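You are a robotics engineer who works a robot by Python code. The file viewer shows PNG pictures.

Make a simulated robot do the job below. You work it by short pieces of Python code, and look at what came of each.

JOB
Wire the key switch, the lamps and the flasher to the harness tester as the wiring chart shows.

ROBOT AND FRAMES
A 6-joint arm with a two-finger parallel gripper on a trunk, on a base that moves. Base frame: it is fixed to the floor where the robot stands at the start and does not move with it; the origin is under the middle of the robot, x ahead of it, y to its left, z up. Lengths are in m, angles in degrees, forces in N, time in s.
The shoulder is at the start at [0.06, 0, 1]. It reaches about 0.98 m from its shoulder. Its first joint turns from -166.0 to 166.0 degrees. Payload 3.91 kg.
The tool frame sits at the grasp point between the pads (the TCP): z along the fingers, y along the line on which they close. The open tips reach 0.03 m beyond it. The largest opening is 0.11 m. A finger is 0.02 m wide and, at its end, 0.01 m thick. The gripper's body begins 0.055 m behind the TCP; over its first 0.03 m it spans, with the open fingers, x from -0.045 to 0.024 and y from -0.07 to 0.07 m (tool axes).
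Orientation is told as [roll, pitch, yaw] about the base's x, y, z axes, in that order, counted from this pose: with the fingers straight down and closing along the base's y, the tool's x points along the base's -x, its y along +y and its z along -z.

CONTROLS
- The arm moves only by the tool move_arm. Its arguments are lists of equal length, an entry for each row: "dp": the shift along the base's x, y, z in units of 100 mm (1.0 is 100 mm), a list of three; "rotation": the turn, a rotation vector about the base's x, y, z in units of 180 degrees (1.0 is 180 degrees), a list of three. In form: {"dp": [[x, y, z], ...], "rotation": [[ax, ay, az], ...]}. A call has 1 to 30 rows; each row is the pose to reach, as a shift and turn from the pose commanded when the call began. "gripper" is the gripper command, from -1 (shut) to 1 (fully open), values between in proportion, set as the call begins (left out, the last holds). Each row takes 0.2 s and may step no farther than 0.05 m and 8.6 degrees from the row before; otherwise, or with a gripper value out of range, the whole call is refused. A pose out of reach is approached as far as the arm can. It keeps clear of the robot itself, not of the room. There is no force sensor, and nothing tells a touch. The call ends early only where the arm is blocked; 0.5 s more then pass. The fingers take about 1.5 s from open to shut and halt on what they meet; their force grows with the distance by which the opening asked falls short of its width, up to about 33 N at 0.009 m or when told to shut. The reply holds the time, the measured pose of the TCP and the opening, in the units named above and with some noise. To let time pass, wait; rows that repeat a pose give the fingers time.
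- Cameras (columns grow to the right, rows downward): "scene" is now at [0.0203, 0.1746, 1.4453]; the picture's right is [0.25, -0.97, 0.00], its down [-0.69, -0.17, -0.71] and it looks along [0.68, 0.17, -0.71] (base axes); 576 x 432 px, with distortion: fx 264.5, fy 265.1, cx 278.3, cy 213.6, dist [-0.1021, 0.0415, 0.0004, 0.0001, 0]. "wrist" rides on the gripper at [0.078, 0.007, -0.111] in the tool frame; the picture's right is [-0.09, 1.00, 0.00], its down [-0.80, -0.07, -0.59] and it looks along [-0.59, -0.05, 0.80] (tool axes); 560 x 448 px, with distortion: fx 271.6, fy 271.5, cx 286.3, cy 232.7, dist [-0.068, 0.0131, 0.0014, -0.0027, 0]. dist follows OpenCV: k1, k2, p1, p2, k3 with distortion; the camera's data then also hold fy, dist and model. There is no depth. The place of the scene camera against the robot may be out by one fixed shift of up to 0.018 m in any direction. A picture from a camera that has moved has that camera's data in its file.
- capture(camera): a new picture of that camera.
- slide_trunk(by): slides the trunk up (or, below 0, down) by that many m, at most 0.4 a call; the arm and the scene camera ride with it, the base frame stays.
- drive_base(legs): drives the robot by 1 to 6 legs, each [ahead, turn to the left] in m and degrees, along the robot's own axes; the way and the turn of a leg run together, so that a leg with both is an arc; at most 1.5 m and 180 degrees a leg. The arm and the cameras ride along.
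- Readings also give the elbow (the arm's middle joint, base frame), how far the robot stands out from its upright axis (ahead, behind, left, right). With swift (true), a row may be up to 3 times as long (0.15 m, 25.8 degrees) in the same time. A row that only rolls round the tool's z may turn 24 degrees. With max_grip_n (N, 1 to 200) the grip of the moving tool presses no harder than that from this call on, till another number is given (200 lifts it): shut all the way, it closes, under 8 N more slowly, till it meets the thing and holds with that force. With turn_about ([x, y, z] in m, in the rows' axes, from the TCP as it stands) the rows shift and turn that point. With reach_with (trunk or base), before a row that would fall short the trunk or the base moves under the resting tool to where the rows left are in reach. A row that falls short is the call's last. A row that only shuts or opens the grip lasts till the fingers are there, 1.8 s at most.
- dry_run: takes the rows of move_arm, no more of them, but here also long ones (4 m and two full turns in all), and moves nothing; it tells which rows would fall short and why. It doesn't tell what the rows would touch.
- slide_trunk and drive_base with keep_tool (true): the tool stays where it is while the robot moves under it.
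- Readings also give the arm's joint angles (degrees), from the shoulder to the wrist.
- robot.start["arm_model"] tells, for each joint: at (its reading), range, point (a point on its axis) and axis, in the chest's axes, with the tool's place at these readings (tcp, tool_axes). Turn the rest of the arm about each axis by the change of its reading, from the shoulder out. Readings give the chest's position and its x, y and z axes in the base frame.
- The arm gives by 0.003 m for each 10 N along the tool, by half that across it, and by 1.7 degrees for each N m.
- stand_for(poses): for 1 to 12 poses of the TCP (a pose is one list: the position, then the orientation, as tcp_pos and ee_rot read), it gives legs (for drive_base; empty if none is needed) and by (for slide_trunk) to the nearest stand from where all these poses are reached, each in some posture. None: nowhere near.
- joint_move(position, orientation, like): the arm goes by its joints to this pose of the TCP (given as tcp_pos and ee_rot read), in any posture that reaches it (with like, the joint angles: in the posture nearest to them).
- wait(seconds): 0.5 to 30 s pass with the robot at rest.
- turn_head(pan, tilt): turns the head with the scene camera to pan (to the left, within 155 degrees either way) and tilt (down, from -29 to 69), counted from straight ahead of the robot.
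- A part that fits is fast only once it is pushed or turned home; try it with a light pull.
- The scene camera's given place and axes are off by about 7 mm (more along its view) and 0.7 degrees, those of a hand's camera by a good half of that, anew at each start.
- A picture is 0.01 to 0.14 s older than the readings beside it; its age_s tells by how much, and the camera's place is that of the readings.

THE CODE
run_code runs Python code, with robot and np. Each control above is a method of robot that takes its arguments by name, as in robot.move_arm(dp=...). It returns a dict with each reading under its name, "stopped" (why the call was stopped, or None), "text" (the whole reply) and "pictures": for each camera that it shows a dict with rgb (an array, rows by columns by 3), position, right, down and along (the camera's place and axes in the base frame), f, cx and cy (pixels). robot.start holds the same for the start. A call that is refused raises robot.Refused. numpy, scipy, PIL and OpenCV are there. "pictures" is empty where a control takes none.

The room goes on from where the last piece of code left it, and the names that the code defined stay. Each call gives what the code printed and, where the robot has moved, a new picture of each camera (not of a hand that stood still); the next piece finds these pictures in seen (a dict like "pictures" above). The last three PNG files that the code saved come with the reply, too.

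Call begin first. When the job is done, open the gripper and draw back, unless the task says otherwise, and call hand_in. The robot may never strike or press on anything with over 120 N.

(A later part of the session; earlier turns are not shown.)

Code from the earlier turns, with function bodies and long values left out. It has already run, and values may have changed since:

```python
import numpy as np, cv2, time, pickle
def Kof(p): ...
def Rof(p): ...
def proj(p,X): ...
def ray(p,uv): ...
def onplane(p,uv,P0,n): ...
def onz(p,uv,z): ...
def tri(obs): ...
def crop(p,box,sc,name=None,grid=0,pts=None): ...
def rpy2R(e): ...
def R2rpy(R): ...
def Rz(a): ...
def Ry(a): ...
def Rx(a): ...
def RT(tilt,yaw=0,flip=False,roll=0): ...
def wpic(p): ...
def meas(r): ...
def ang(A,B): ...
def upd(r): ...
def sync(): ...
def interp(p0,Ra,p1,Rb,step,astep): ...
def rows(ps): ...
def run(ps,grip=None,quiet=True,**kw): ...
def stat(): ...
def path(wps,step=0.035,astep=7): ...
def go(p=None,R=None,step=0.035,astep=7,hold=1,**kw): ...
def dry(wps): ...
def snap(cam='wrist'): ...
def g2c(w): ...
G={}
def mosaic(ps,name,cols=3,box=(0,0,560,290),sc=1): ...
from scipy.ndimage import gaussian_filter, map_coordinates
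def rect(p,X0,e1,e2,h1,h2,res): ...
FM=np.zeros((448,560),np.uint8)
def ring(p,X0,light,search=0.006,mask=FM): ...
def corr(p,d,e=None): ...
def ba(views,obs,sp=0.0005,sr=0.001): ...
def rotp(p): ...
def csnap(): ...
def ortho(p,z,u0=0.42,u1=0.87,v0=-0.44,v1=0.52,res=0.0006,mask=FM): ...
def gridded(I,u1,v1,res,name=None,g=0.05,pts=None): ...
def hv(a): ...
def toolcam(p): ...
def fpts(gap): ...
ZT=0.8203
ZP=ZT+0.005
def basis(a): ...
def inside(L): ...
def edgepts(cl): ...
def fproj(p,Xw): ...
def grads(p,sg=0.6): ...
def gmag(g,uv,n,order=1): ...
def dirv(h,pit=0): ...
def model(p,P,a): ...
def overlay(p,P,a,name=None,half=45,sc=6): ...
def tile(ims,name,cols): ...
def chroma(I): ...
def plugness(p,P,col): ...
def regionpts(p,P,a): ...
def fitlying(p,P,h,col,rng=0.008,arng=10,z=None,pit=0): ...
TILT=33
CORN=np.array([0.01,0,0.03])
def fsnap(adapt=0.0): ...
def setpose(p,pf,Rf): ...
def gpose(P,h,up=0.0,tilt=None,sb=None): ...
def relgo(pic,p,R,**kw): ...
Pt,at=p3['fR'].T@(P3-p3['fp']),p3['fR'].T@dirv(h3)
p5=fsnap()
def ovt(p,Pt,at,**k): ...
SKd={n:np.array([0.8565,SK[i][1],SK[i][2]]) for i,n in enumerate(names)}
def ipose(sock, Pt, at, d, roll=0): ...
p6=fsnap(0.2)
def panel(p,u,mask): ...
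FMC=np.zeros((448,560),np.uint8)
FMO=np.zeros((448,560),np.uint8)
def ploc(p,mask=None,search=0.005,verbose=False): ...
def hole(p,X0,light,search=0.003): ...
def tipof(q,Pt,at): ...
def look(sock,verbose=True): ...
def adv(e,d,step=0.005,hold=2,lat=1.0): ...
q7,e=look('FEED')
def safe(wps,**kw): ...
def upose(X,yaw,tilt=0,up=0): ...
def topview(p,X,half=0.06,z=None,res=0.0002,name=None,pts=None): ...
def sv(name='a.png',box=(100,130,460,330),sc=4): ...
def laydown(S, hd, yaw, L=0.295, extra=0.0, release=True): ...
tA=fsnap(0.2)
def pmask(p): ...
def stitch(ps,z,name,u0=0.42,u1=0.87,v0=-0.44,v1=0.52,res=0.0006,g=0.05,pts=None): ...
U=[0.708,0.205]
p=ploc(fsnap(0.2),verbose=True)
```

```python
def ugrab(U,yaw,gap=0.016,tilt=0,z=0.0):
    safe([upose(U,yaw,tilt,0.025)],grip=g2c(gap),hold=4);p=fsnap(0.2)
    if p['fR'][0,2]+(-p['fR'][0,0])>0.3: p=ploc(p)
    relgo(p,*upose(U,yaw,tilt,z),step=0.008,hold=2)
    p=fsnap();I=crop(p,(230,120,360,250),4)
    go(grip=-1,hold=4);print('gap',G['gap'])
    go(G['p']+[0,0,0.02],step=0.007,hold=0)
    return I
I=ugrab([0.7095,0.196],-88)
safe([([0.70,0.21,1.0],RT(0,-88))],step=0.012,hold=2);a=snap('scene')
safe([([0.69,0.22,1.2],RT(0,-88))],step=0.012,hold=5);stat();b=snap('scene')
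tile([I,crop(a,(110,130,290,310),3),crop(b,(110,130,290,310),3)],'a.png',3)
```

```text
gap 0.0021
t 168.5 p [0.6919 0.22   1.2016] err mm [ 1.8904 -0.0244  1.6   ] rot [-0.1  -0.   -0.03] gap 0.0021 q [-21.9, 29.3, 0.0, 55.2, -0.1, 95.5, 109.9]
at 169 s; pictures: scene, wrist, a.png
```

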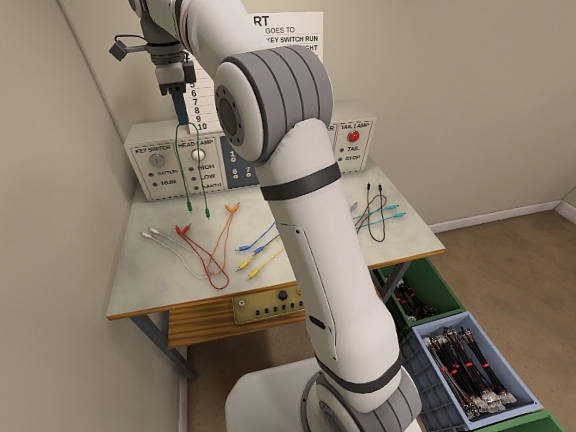

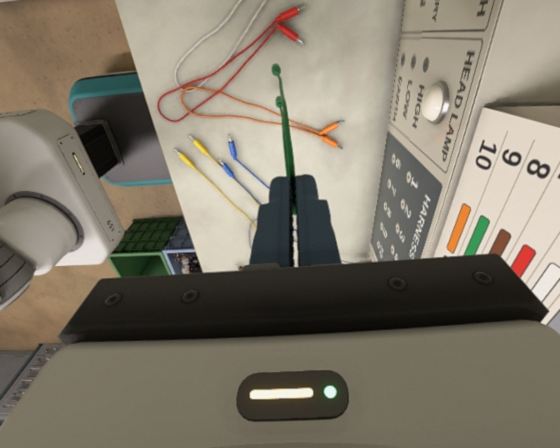

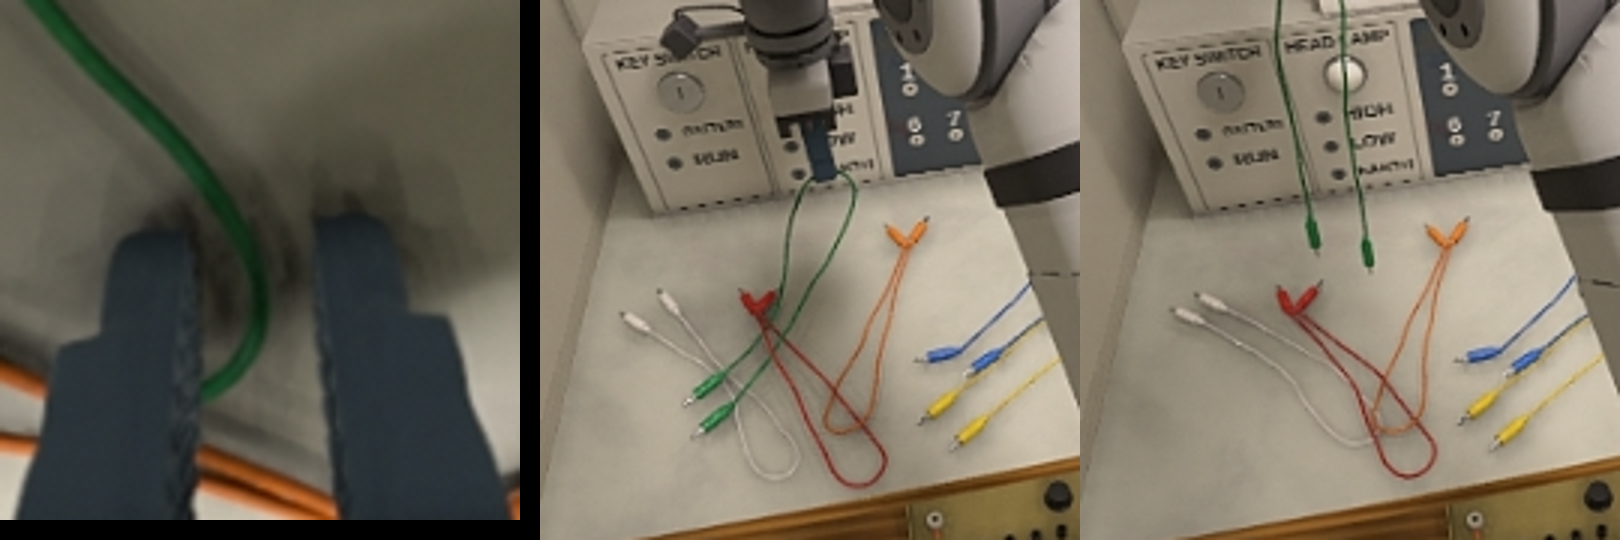

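```python
laydown([0.785,0.365],180,-88)
safe([([0.60,0.33,1.0],RT(-10))]);tA=fsnap(0.2)
safe([([0.76,0.28,0.98],RT(0))]);tB=ploc(fsnap(0.2))
stitch([tA,tB],0.824,'a.png',0.44,0.86,0.0,0.5,0.0005)
```

```text
would fall short: row 1 (row 1: joint 5 at its end (1 is at the shoulder); short by 0.096 m and 0.0 degrees; no clear posture reaches the last pose from here; it does with the base 0.1 m ahead and 0.0 to the left and the trunk moved by 0.15; with reach_with the robot looks for a place from which the rows are in reach)
Traceback (most recent call last):
  File "code34", line 2, in <module>
    laydown([0.785,0.365],180,-88)
    ~~~~~~~^^^^^^^^^^^^^^^^^^^^^^^
  File "code31", line 5, in laydown
    safe([(Z(-0.01,L+0.04),R)],step=0.02,astep=5,hold=8)
    ~~~~^^^^^^^^^^^^^^^^^^^^^^^^^^^^^^^^^^^^^^^^^^^^^^^^
  File "code26", line 4, in safe
    if 'every row' not in d: print(d); raise RuntimeError('dry')
                                       ^^^^^^^^^^^^^^^^^^^^^^^^^
RuntimeError: dry
at 173 s; pictures: scene, wrist
```

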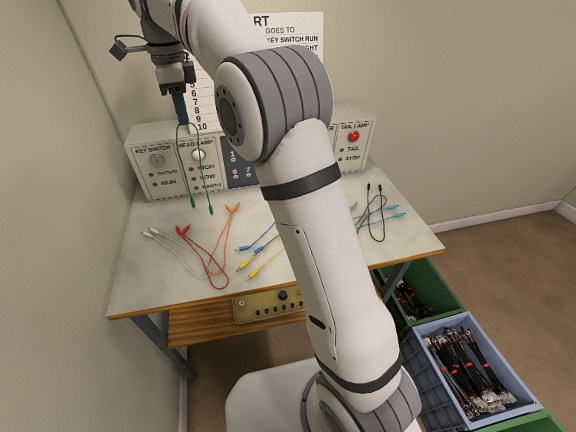

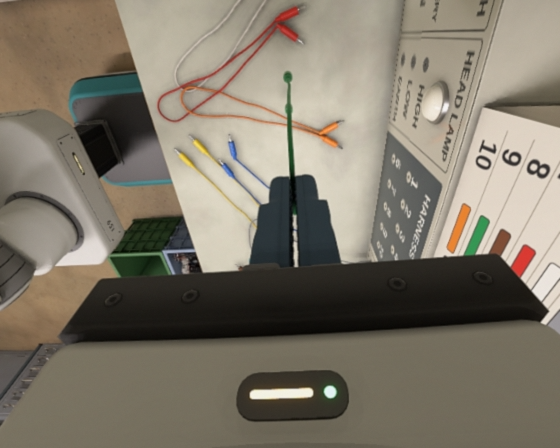

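```python
def lean(X,yaw,deg):
    az=np.degrees(np.arctan2(X[1],X[0]-0.14));R=Rz(az)@Ry(-deg)@Rz(-az)@RT(0,yaw)
    return np.array(X)-R@np.array([0,0,0.03]),R
def laydown(S,hd,yaw,L=0.295,extra=0.0,ln=0,release=True):
    d=hv(hd);S=np.array([S[0],S[1],0.]);Z=lambda x,hh:lean(S+x*d+[0,0,ZT+hh],yaw,ln*min(1,max(0,(hh-0.02)/(L-0.02))))
    wps=[Z(0.0,L),Z(0.04,L-0.02),Z(0.10,L-0.07),Z(L-0.045,0.07),Z(L-0.02+extra,0.02),Z(L-0.015+extra,0.004)]
    dd=dry([Z(-0.01,L+0.04)]+wps)['text'];assert 'every row' in dd,dd
    safe([Z(-0.01,L+0.04)],step=0.015,astep=4,hold=10)
    safe(wps,step=0.012,hold=2)
    if release:
        go(grip=g2c(0.02),hold=4);go(G['p']+[0,0,0.03],step=0.01,hold=0);go(G['p']+[0,0,0.08],hold=1)
laydown([0.785,0.365],180,-88,ln=35)
safe([([0.60,0.33,1.0],RT(-10))]);tA=fsnap(0.2)
safe([([0.76,0.26,0.98],RT(0))]);tB=ploc(fsnap(0.2))
stitch([tA,tB],0.824,'a.png',0.44,0.86,0.0,0.5,0.0005)
```

```text
at 200 s; pictures: scene, wrist, a.png
```

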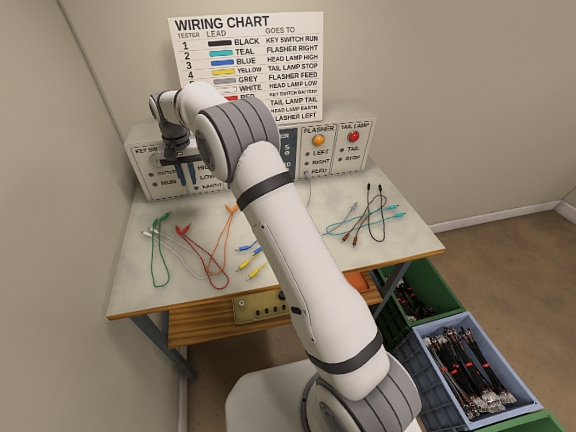

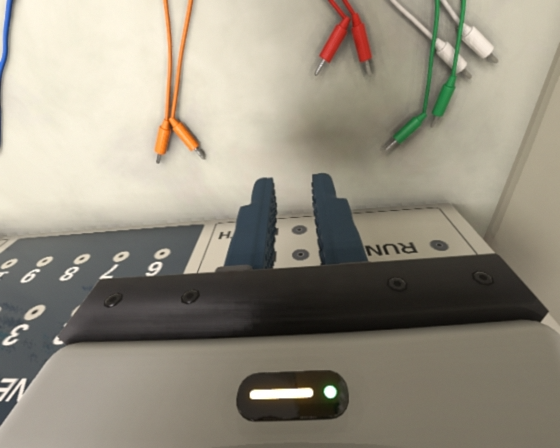

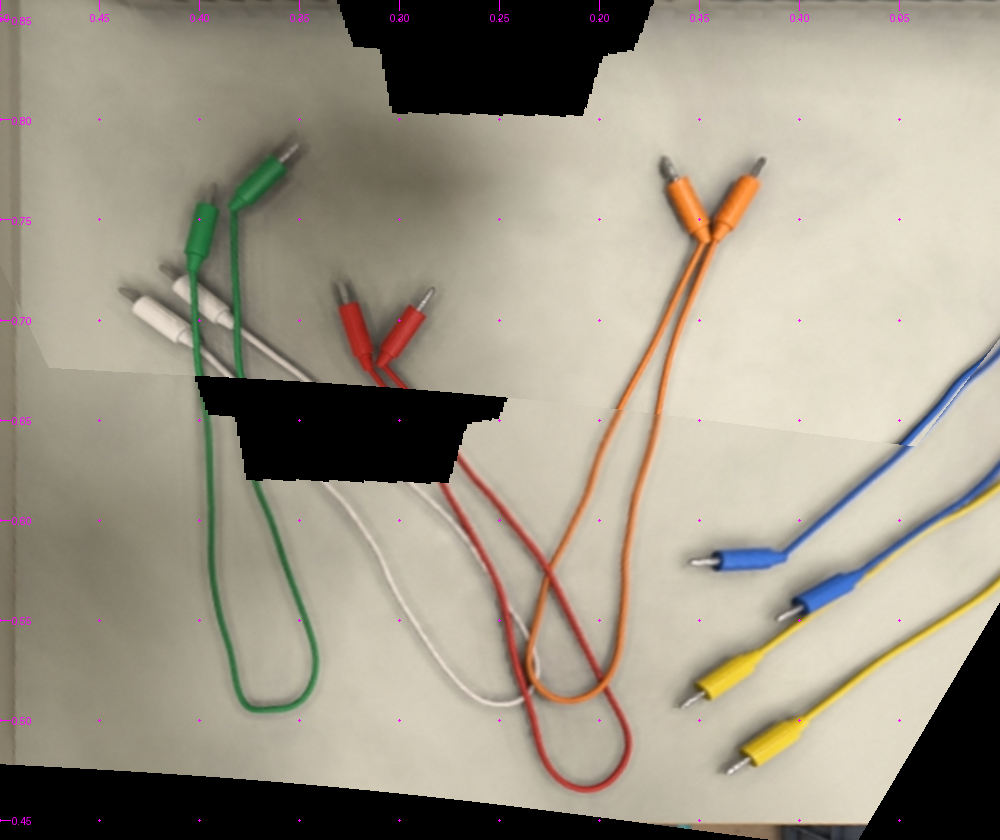

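```python
BODY=[([x,y,z],0.0) for x in(-0.028,0.026) for y in(-0.072,0.072) for z in(-0.055,-0.115)]+[([-0.045,y,z],0.0) for y in(-0.03,0.03) for z in(-0.065,-0.12)]+[([0.08,0.005,-0.118],0.03),([0,0,-0.15],0.042),([0,0,-0.205],0.06)]
def clearance(p,R):
    X=np.array([p+R@np.array(b) for b,r in BODY]);r=np.array([r for b,r in BODY])
    return dict(wall=round(float((0.497-X[:,1]-r).min()),3),panel=round(float((0.8565-X[:,0]-r).min()),3),table=round(float((X[:,2]-r-ZT).min()),3))
def safe(wps,**kw):
    k={a:kw.pop(a) for a in('step','astep') if a in kw};hold=kw.pop('hold',2)
    ps=path(wps,**k)
    for p,R in ps:
        c=clearance(p,R)
        if min(c.values())<0.004: print('CLEARANCE',p,c); raise RuntimeError('clear')
    d=dry(wps)['text']
    if 'every row' not in d: print(d); raise RuntimeError('dry')
    return run(ps+[ps[-1]]*hold,**kw)
def tryloc(p):
    q=ploc(p);return q if q['n']>=8 else p
def approach(col,P,h,tilt=None,sb=None,gap=0.021,rng=0.008,via=()):
    global Pt,at,PW,HW
    P=np.array([P[0],P[1],ZP]);gp=lambda up:gpose(P,h,up,tilt,sb)
    print(clearance(*gp(0)))
    safe(list(via)+[gp(0.09),gp(0.04)],grip=g2c(gap),hold=3)
    p1=tryloc(fsnap(0.2));P,h,s1=fitlying(p1,P,h,col,rng,12);print('hover',P,round(h,1),round(s1,2),'n',p1.get('n'))
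    relgo(p1,*gp(0.014),step=0.015,hold=3)
    p2=tryloc(fsnap());P,h,s2=fitlying(p2,P,h,col,0.003,4);print('low  ',P,round(h,1),round(s2,2),'n',p2.get('n'))
    PW,HW=P,h;G['p2']=p2;G['gp']=(col,tilt,sb)
    R=gp(0)[1];c=gp(0)[0];foot=[c+R@np.array([x,s*y,0.03]) for s in(-1,1) for x in(-.01,.01) for y in(gap/2,gap/2+0.011)]
    return [topview(p1,P-0.012*dirv(h),half=0.05,z=ZT+0.003,pts=foot),overlay(p2,P,dirv(h),half=42,sc=6)]
def ovt(p,Pt,at,**k): return overlay(p,p['fp']+p['fR']@Pt,p['fR']@at,**k)
def grab(lift=0.03,dz=0.0):
    global Pt,at
    col,tilt,sb=G['gp']
    relgo(G['p2'],*gpose(PW,HW,dz,tilt,sb),step=0.005,hold=3)
    p3=tryloc(fsnap());P3,h3,s_=fitlying(p3,PW,HW,col,0.002,3)
    Pt,at=p3['fR'].T@(P3-p3['fp']),p3['fR'].T@dirv(h3)
    print('down ',P3,round(h3,1),round(s_,2),'corner z',round(((p3['fp']+p3['fR']@CORN)[2]-ZT)*1000,2),'Pt',(Pt*1000).round(2),at,'n',p3.get('n'))
    Pt[1]=0;at[1]=0;at/=np.linalg.norm(at)
    go(grip=-1,hold=4);print('gap',G['gap'])
    go(G['p']+[0,0,lift],step=0.01,hold=2);p5=fsnap();G['p5']=p5
    return [ovt(p3,Pt,at,half=32,sc=8),ovt(p5,Pt,at,half=32,sc=8)]
def place(P,h,hgt=0.04,via=()):
    col,tilt,sb=G['gp'];P=np.array([P[0],P[1],ZP])
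    safe([(G['p']+[0,0,max(0,hgt-0.03)],G['R'])]+list(via)+[gpose(P,h,hgt,tilt,sb)],step=0.015,astep=5,hold=1)
    safe([gpose(P,h,0.0008,tilt,sb)],step=0.008,hold=3)
    go(grip=g2c(0.02),hold=4);go(G['p']+[0,0,0.02],step=0.007,hold=0);go(G['p']+[0,0,0.03],hold=2)
ims=approach('green',(0.778,0.358),-48,tilt=8,gap=0.019)
tile(ims,'a.png',2)
```

```text
{'wall': 0.022, 'panel': 0.023, 'table': 0.083}
hover [0.7778 0.3604 0.8253] -46.0 1.04 n None
low   [0.7778 0.3601 0.8253] -45.8 0.98 n None
at 204 s; pictures: scene, wrist, a.png
```

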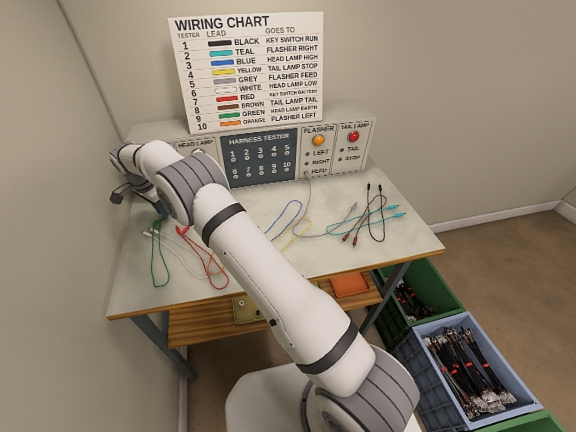

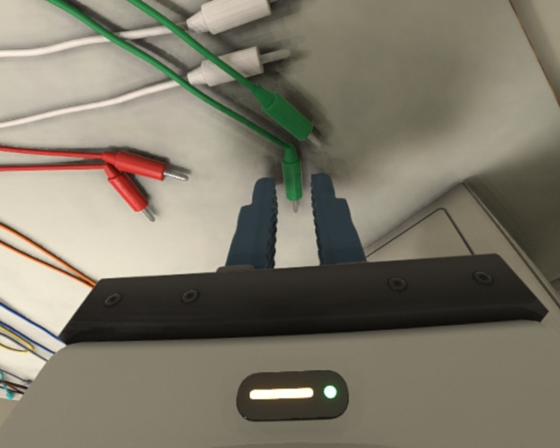

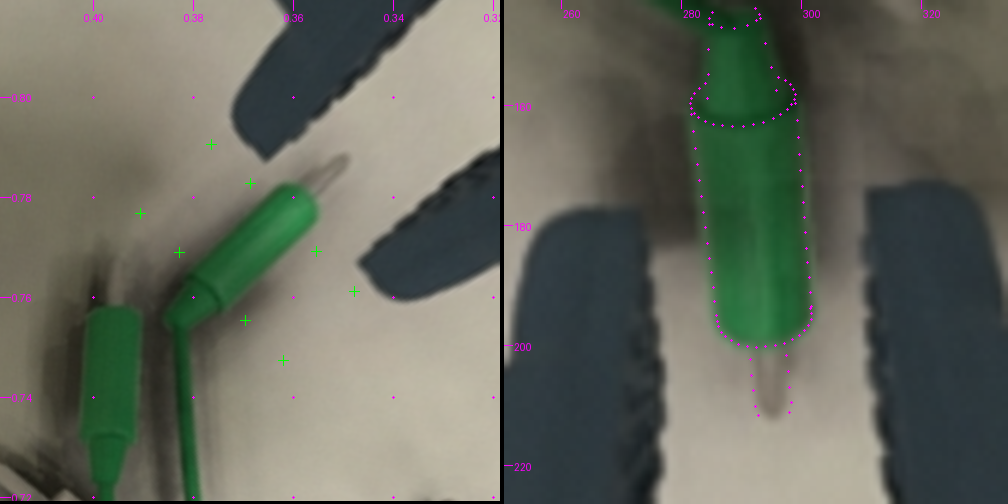

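```python
ims=grab()
place((0.785,0.255),-10)
ims2=approach('green',(0.785,0.255),-10)
tile(ims+ims2,'a.png',2)
```

```text
down  [0.7781 0.3599 0.8253] -45.8 0.97 corner z 0.7 Pt [-12.93  -0.52  28.92] [-0.99    0.0035  0.1408] n None
gap 0.0094
{'wall': 0.151, 'panel': 0.094, 'table': 0.057}
hover [0.7847 0.2563 0.8253] -11.0 1.17 n None
low   [0.7848 0.2557 0.8253] -11.2 1.1 n None
at 219 s; pictures: scene, wrist, a.png
```

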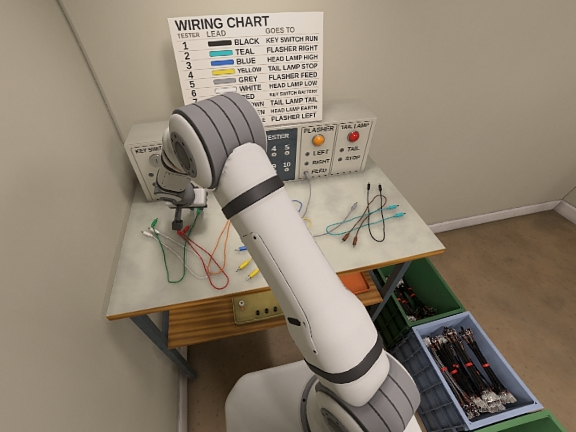

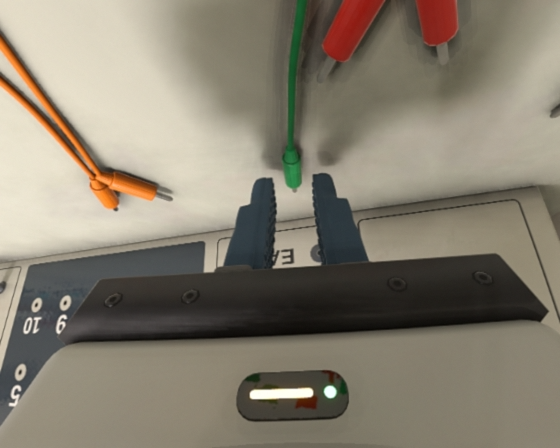

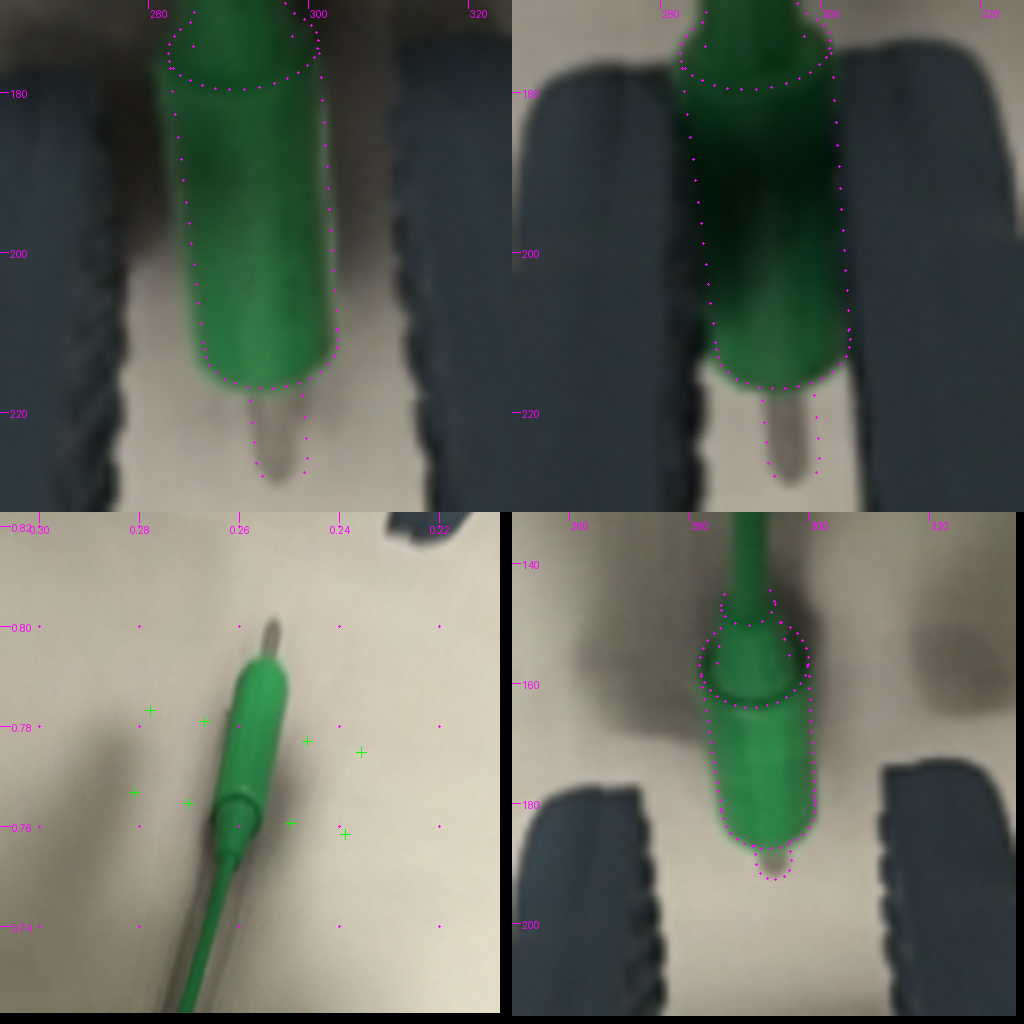

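```python
def look(sock,verbose=True):
    q=ploc(fsnap());e=tipof(q,Pt,at)-SKd[sock]
    c=q['cp']+q['cR']@(Pt+0.014*at)-SKd[sock];q['lag']=c-e
    if verbose: print('n',q['n'],'tip',(e*1000).round(2),'lag',((c-e)*1000).round(2),'axis',np.degrees(q['fR']@at)[1:].round(2),'gap',q['gap'])
    return q,e
def front(sock,via=(),roll=0,d0=0.035,up=0.012,step=0.02):
    tp,tR=ipose(sock,Pt,at,d0,roll)
    safe(list(via)+[(tp+[0,0,up],tR),ipose(sock,Pt,at,0.015,roll)],step=step,astep=5,hold=3)
    fsnap(0.3);q,e=look(sock);print('hole',hole(q,SKd[sock],sock.isdigit()),'q',G['q'],clearance(G['p']+[0.03,0,0],G['R']))
    G['e']=e;G['sock']=sock
    I=ovt(q,Pt,at,half=32,sc=8)
    return I
def insert(back=True,minn=4):
    sock=G['sock'];q,e=look(sock,False);assert q['n']>=minn
    adv(e,0.004);q,e=look(sock,False);assert q['n']>=minn
    for k in range(3):
        adv(e,0.003);q,e=look(sock);assert q['n']>=minn
        if np.abs(e[1:]).max()<0.00045: break
    I0=ovt(q,Pt,at,half=28,sc=6);l0=q['lag'][0]
    adv(e,-0.0045,step=0.002,lat=0.5);q,e=look(sock)
    I1=ovt(q,Pt,at,half=28,sc=6)
    if q['lag'][0]-l0>0.0018:
        go(G['p']+[-0.012,0,0],step=0.003);tile([I0,I1],'a.png',2);raise RuntimeError('missed')
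    go(G['p']+[0.0147+0.0028-e[0]-(q['lag'][0]-l0),0,0],step=0.002,hold=3);q,e=look(sock)
    for k in range(5):
        e0=e;go(G['p']+[0.0013,0,0],step=0.002,hold=2);q,e=look(sock)
        if e[0]-e0[0]<0.0003 and e[0]>0.013: break
        if q['lag'][0]-l0>0.0065: break
    I2=ovt(q,Pt,at,half=28,sc=6);home=e[0]
    go(G['p']+[-(q['lag'][0]-l0)-0.0024,0,0],step=0.002,hold=2);q,e=look(sock)
    print('home',round(home*1000,2),'after light pull',round(e[0]*1000,2))
    go(G['p']+[0.0045,0,0],step=0.002,hold=1);go(G['p']+[-0.0025,0,0],step=0.002,hold=1)
    if home<0.013 or home-e[0]>0.0008: tile([I0,I1,I2],'a.png',3);raise RuntimeError('not home')
    go(grip=g2c(0.02),hold=4)
    Z=-G['R'][:,2]
    go(G['p']+0.03*Z+[0.002,0,0],step=0.008,hold=0);go(G['p']+0.05*Z,step=0.02,hold=2)
    q=ploc(fsnap(0.2));G['qlast']=q
    return [I0,I2,overlay(q,SKd[sock]+[0.0005,0,0],dirv(0),half=28,sc=6)]
ims=grab()
I=front('EARTH')
tile(ims+[I],'a.png',3)
```

```text
down  [0.785  0.2554 0.8253] -10.9 1.07 corner z -0.12 Pt [-12.24  -0.34  38.43] [-0.8369  0.0047  0.5474] n None
gap 0.0095
n 12 tip [-14.02  -0.24  -0.02] lag [-0.96  0.08  0.17] axis [-0.01  0.01] gap 0.0095
hole (array([ 0., -0., -0.]), 0.9273543357849121) q [-25.6, 43.1, 0.0, 88.4, -38.7, 22.3, 58.4] {'wall': 0.166, 'panel': 0.028, 'table': 0.085}
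at 224 s; pictures: scene, wrist, a.png
```

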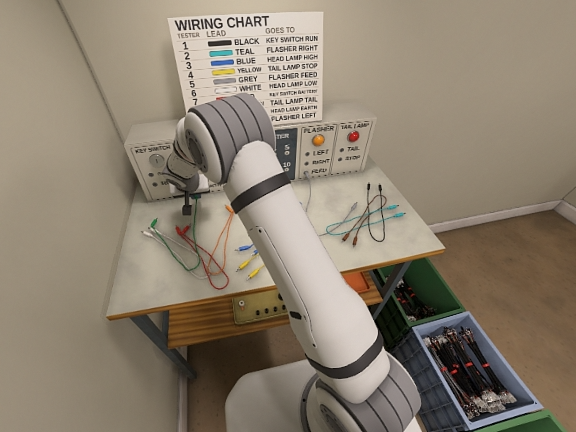

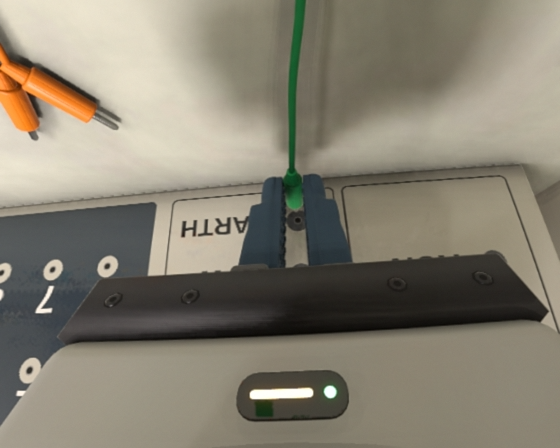

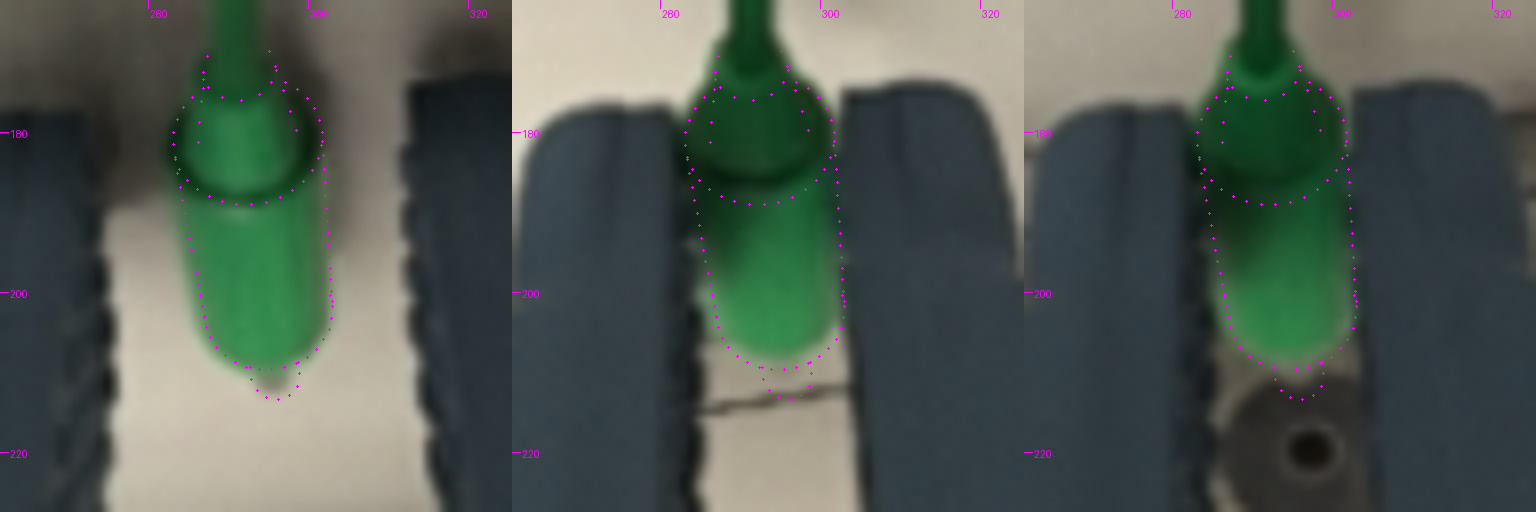

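```python
def fitheld(p,Pt0,at0,hr=0.0025,pr=8,verbose=True):
    tc=toolcam(p);g=grads(p,0.6);ey=np.array([0,1.,0]);n0=np.cross(at0,ey);n0*=-np.sign(n0[2])  # n0: up
    M0=Pt0-0.02*at0;best=(0,0,0)
    for H,hs,A,as_ in((hr,0.00025,pr,1.0),(0.0003,0.00005,1.0,0.25)):
        b=(-1,);dh=best[1]+np.arange(-H,H+1e-9,hs)
        for pit in best[2]+np.arange(-A,A+1e-9,as_):
            a=at0*np.cos(np.radians(pit))+n0*np.sin(np.radians(pit));P1=M0+0.02*a+best[1]*n0
            B=np.array([a,np.cross(n0,a)/np.linalg.norm(np.cross(n0,a)),np.zeros(3)]);B[2]=np.cross(B[0],B[1]);B=B.T
            L,T,tag=edgepts(B.T@(tc['position']-P1))
            m=(tag!='b')&(tag!='p')&(np.abs(L[:,1])<0.0043);L,T,tag=L[m],T[m],tag[m]
            Xm=P1+L@B.T;t=fproj(tc,Xm+1e-4*T@B.T)-fproj(tc,Xm);t/=np.linalg.norm(t,axis=1)[:,None];n=np.c_[-t[:,1],t[:,0]]
            U=fproj(tc,Xm[None]+(dh-best[1])[:,None,None]*n0)
            w=np.where(tag=='F',1.5,np.where(tag=='T',0.3,np.where(tag=='S',0.5,1.0)))
            s=(np.sqrt(gmag(g,U,n[None]))*w).sum(1)/w.sum()-0.002*pit**2;k=s.argmax()
            if s[k]>b[0]: b=(s[k],dh[k],pit)
        best=b
    a=at0*np.cos(np.radians(best[2]))+n0*np.sin(np.radians(best[2]))
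    P1=M0+0.02*a+best[1]*n0
    if verbose: print('held: dh mm',round(best[1]*1000,2),'pitch',best[2],'tip dz',round(((P1+0.014*a)-(Pt0+0.014*at0))@n0*1000,2),'s',round(best[0],2))
    return P1,a
Pg,ag=np.array([-0.0112,0,0.0389]),np.array([-0.8362,0,0.5485])
ims=[]
for p,a,b in((p5,Pg,ag),(p6,Pg,ag),(q7,Pg,ag),(G['p5'],Pt,at),(fsnap(),Pt,at)):
    t0=time.time();x,y=fitheld(p,a,b);ims.append(ovt(p,x,y,half=28,sc=7))
print(time.time()-t0)
tile(ims,'a.png',3)
```

```text
held: dh mm 0.55 pitch -0.5 tip dz 0.25 s 4.31
held: dh mm 0.45 pitch 3.5 tip dz 2.53 s 4.05
held: dh mm 0.35 pitch 2.5 tip dz 1.83 s 4.36
held: dh mm -1.1 pitch 0.25 tip dz -0.95 s 5.17
held: dh mm -0.45 pitch 5.0 tip dz 2.51 s 4.22
0.23677396774291992
at 224 s; pictures: a.png
```

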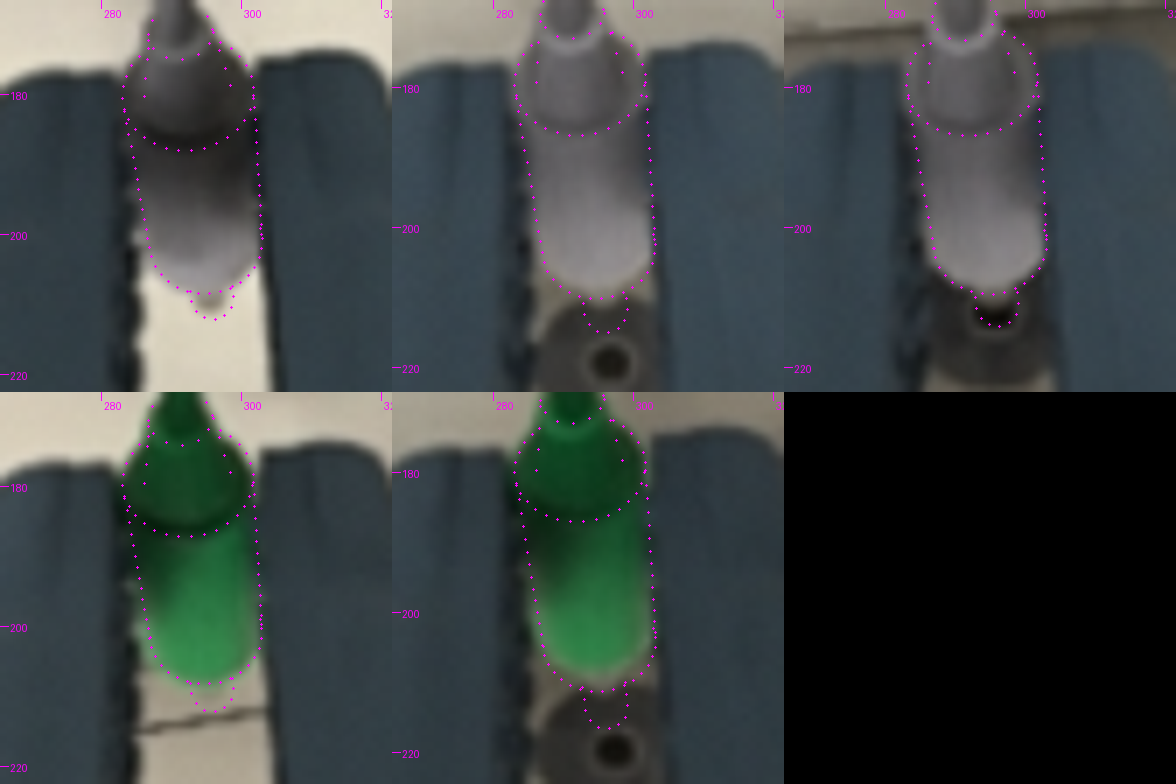

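```python
_grab0=grab
def grab(lift=0.03,dz=0.0):
    global Pt,at
    ims=_grab0(lift,dz)
    if G['gp'][1] is None:
        Pt,at=fitheld(G['p5'],Pt,at);ims[1]=ovt(G['p5'],Pt,at,half=32,sc=8)
    return ims
Pt,at=fitheld(G['p5'],Pt,at)
ims=insert()
safe([([0.76,0.33,0.98],RT(5))]);tB=tryloc(fsnap(0.2))
tile(ims,'a.png',3)
stitch([tB],0.824,'b.png',0.66,0.86,0.1,0.5,0.0004)
```

```text
held: dh mm -1.1 pitch 0.25 tip dz -0.95 s 5.17
n 14 tip [-2.43 -0.13 -0.36] lag [-1.06 -0.11  0.4 ] axis [0.   0.33] gap 0.0095
n 14 tip [3.2  0.18 0.34] lag [ 0.24 -0.35 -0.12] axis [0.05 0.31] gap 0.0095
n 16 tip [13.7   0.17  0.37] lag [ 2.75 -0.34 -0.14] axis [ 0.01 -0.02] gap 0.0095
n 15 tip [13.69  0.17  0.35] lag [ 4.05 -0.34 -0.13] axis [ 0.01 -0.18] gap 0.0095
n 17 tip [13.65  0.17  0.4 ] lag [-3.41 -0.34 -0.18] axis [0.1  0.56] gap 0.0095
home 13.69 after light pull 13.65
at 239 s; pictures: scene, wrist, a.png, b.png
```

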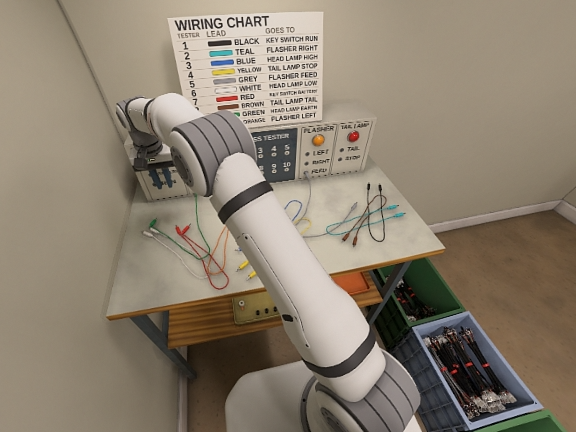

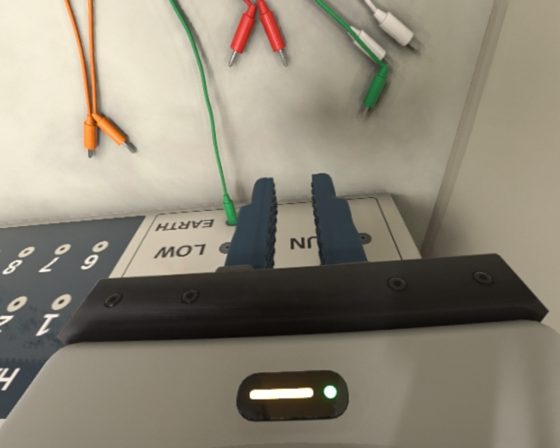

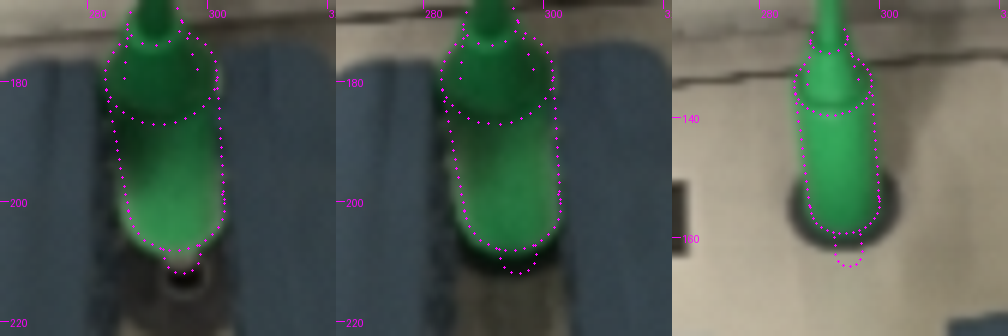

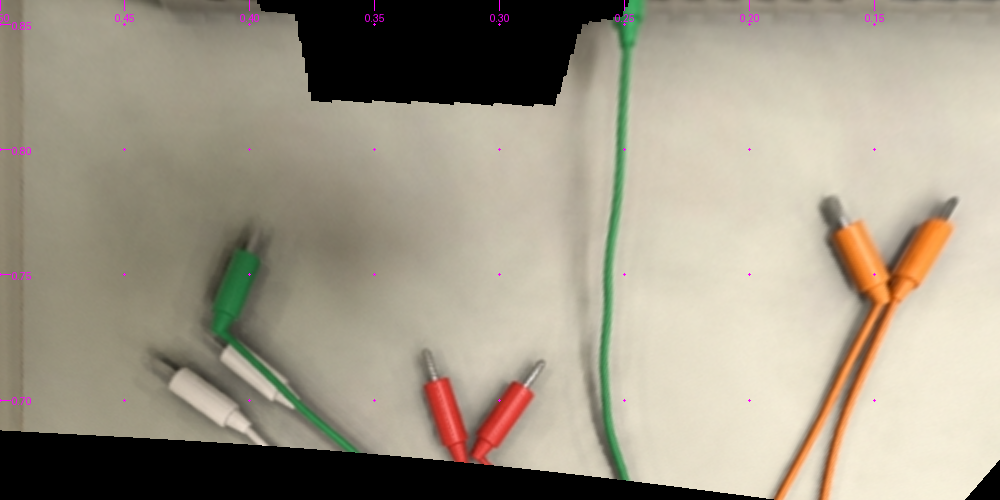

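```python
ims=approach('green',(0.758,0.401),-21,tilt=8,gap=0.019)
ims+=grab()[1:]
place((0.79,0.345),0)
ims2=approach('green',(0.79,0.345),0)
tile(ims+ims2[1:],'a.png',4)
```

```text
{'wall': 0.008, 'panel': 0.07, 'table': 0.083}
hover [0.7574 0.4008 0.8253] -18.0 0.92 n None
low   [0.7572 0.4005 0.8253] -17.8 0.86 n None
down  [0.757  0.4012 0.8253] -17.5 0.84 corner z 1.17 Pt [-13.62  -0.67  29.53] [-0.9898  0.0032  0.1421] n None
gap 0.0096
{'wall': 0.08, 'panel': 0.095, 'table': 0.057}
hover [0.7913 0.3495 0.8253] 1.9 1.08 n 18
low   [0.7909 0.3496 0.8253] 1.9 1.0 n 8
at 256 s; pictures: scene, wrist
```

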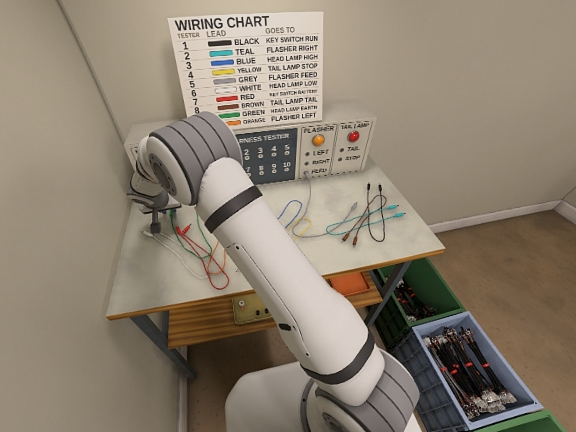

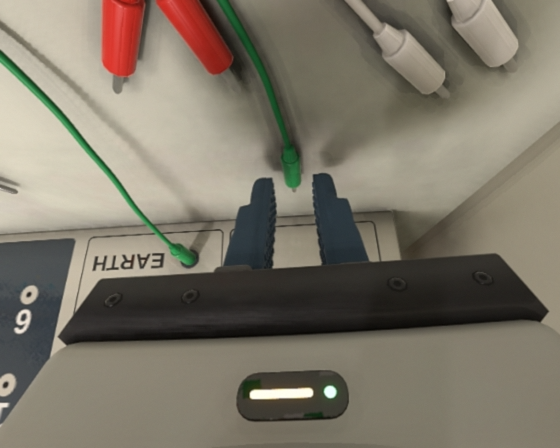

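```python
ims=grab()
R=RT(TILT,0)
I=front('9',via=[([0.72,0.32,1.05],R),([0.70,0.25,1.25],R),([0.73,0.12,1.22],R),([0.76,0.0,1.05],R)])
tile(ims+[I],'a.png',3)
```

```text
down  [0.7905 0.3496 0.8253] 2.1 0.98 corner z 0.53 Pt [-10.51   0.26  38.02] [-0.8381  0.0047  0.5455] n None
gap 0.0097
held: dh mm 1.05 pitch -1.75 tip dz 0.01 s 4.56
n 51 tip [-14.66   0.48  -1.14] lag [-0.4  -0.24  1.1 ] axis [ 0.12 -0.21] gap 0.0097
hole (array([ 0.    , -0.    , -0.0002]), 0.895632803440094) q [2.0, 34.2, 0.0, 101.8, 5.9, 9.4, -7.7] {'wall': 0.446, 'panel': 0.029, 'table': 0.105}
at 271 s; pictures: scene, wrist, a.png
```

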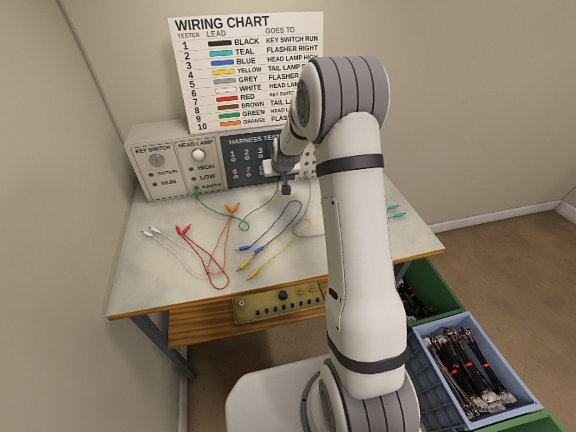

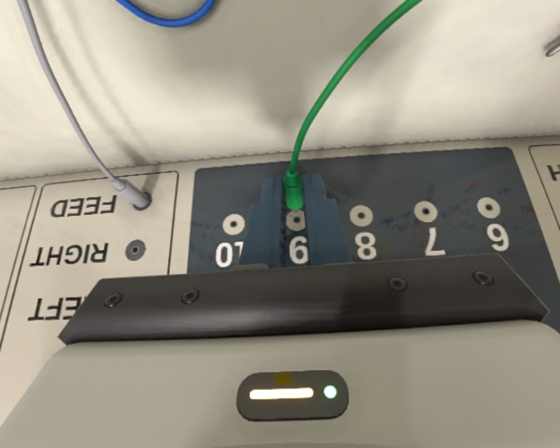

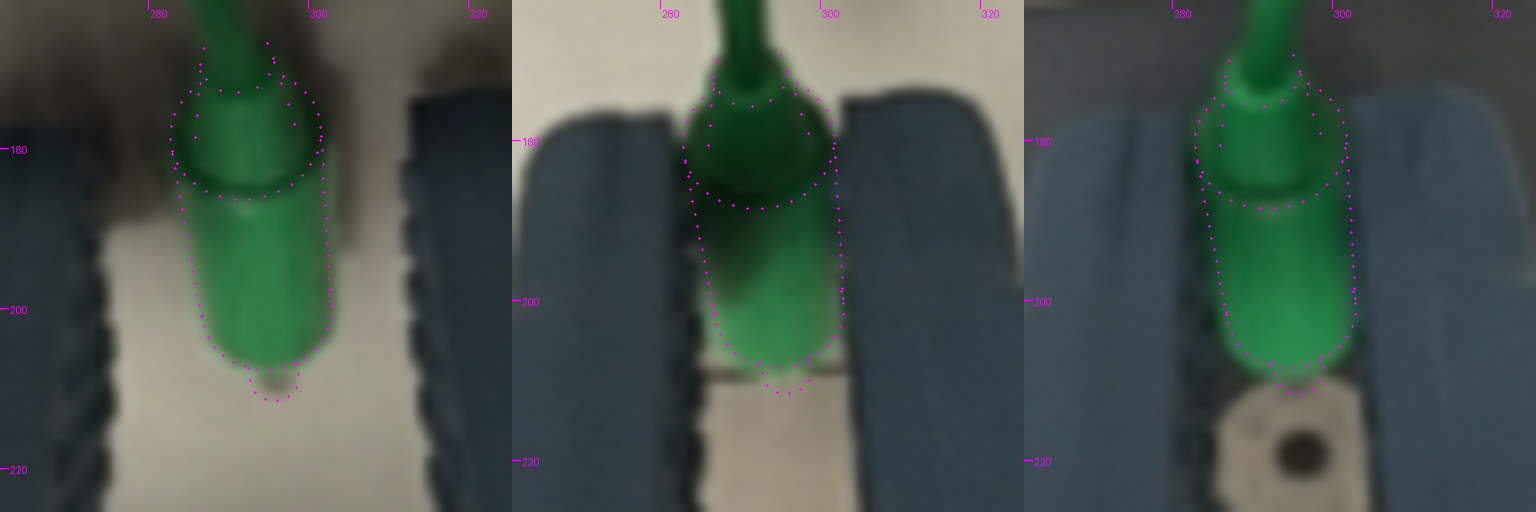

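```python
def fitheld(p,Pt0,at0,col=None,hr=0.0025,pr=8,verbose=True,pp=0.02):
    tc=toolcam(p);g=grads(p,0.6);ey=np.array([0,1.,0]);n0=np.cross(at0,ey);n0*=-np.sign(n0[2])
    col=col or G['gp'][0];F=None
    if col not in('grey','white','black'):
        ref=dict(red=(.36,-.2,-.16),orange=(.22,-.04,-.18),yellow=(.11,.06,-.17),green=(-.19,.19,-.01),teal=(-.2,.07,.13),blue=(-.2,-.08,.28),brown=(.15,-.05,-.09))[col];ref=np.array(ref)
        t=(chroma(p['rgb'])-np.array([.357,.342,.301]))@ref/(ref@ref);F=gaussian_filter(np.clip(t,0,0.8),0.5)
    M0=Pt0-0.02*at0;best=(0,0,0)
    for H,hs,A,as_ in((hr,0.00025,pr,1.0),(0.0003,0.00005,1.0,0.25)):
        b=(-9,);dh=best[1]+np.arange(-H,H+1e-9,hs)
        for pit in best[2]+np.arange(-A,A+1e-9,as_):
            a=at0*np.cos(np.radians(pit))+n0*np.sin(np.radians(pit));P1=M0+0.02*a+best[1]*n0
            B=np.array([a,np.cross(n0,a)/np.linalg.norm(np.cross(n0,a)),np.zeros(3)]);B[2]=np.cross(B[0],B[1]);B=B.T
            L,T,tag=edgepts(B.T@(tc['position']-P1))
            m=(tag!='b')&(tag!='p')&(np.abs(L[:,1])<0.0043);L,T,tag=L[m],T[m],tag[m]
            Xm=P1+L@B.T;t=fproj(tc,Xm+1e-4*T@B.T)-fproj(tc,Xm);t/=np.linalg.norm(t,axis=1)[:,None];n=np.c_[-t[:,1],t[:,0]]
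            U=fproj(tc,Xm[None]+(dh-best[1])[:,None,None]*n0)
            w=np.where(tag=='F',1.5,np.where(tag=='T',0.3,np.where(tag=='S',0.5,1.0)))
            s=(np.sqrt(gmag(g,U,n[None]))*w).sum(1)/w.sum()-pp*min(pit**2,4*abs(pit))
            if F is not None:
                f=tag=='F';nn=n[f]*np.sign(n[f][:,1:]);S=lambda W:map_coordinates(F,[W[...,1],W[...,0]],order=1)
                s=s+3*(S(U[:,f]-1.5*nn)-S(U[:,f]+1.5*nn)).mean(1)
            k=s.argmax()
            if s[k]>b[0]: b=(s[k],dh[k],pit)
        best=b
    a=at0*np.cos(np.radians(best[2]))+n0*np.sin(np.radians(best[2]))
    P1=M0+0.02*a+best[1]*n0
    if verbose: print('held: dh mm',round(best[1]*1000,2),'pitch',best[2],'tip dz',round(((P1+0.014*a)-(Pt0+0.014*at0))@n0*1000,2),'s',round(best[0],2))
    return P1,a
Pt,at=np.array([-10.51,0,38.02])*1e-3,np.array([-0.8381,0,0.5455])
pn=fsnap();fitheld(G['p5'],Pt,at);Pt,at=fitheld(pn,Pt,at)
go(*ipose('9',Pt,at,0.015),hold=2)
ims=insert()
tile([ovt(pn,Pt,at,half=28,sc=6)]+ims,'a.png',4)
```

```text
held: dh mm 1.1 pitch -1.25 tip dz 0.36 s 6.01
held: dh mm 1.0 pitch 1.0 tip dz 1.59 s 5.24
n 55 tip [-2.88  0.01 -0.33] lag [-0.55  0.16  0.46] axis [0.11 0.04] gap 0.0097
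n 59 tip [3.19 0.33 1.11] lag [ 0.76 -0.17 -0.81] axis [0.07 0.05] gap 0.0097
n 60 tip [12.35  0.31  1.01] lag [ 4.6  -0.15 -0.71] axis [ 0.11 -0.33] gap 0.0097
n 59 tip [12.37  0.31  0.88] lag [ 5.88 -0.15 -0.58] axis [ 0.13 -0.52] gap 0.0097
n 59 tip [12.4   0.31  0.78] lag [ 7.15 -0.14 -0.48] axis [ 0.15 -0.75] gap 0.0097
n 59 tip [12.32  0.27  0.85] lag [-2.88 -0.11 -0.55] axis [0.17 0.31] gap 0.0097
home 12.4 after light pull 12.32
Traceback (most recent call last):
  File "code43", line 33, in <module>
    ims=insert()
  File "code38", line 34, in insert
    if home<0.013 or home-e[0]>0.0008: tile([I0,I1,I2],'a.png',3);raise RuntimeError('not home')
                                                                  ^^^^^^^^^^^^^^^^^^^^^^^^^^^^^^
RuntimeError: not home
at 282 s; pictures: scene, wrist, a.png
```

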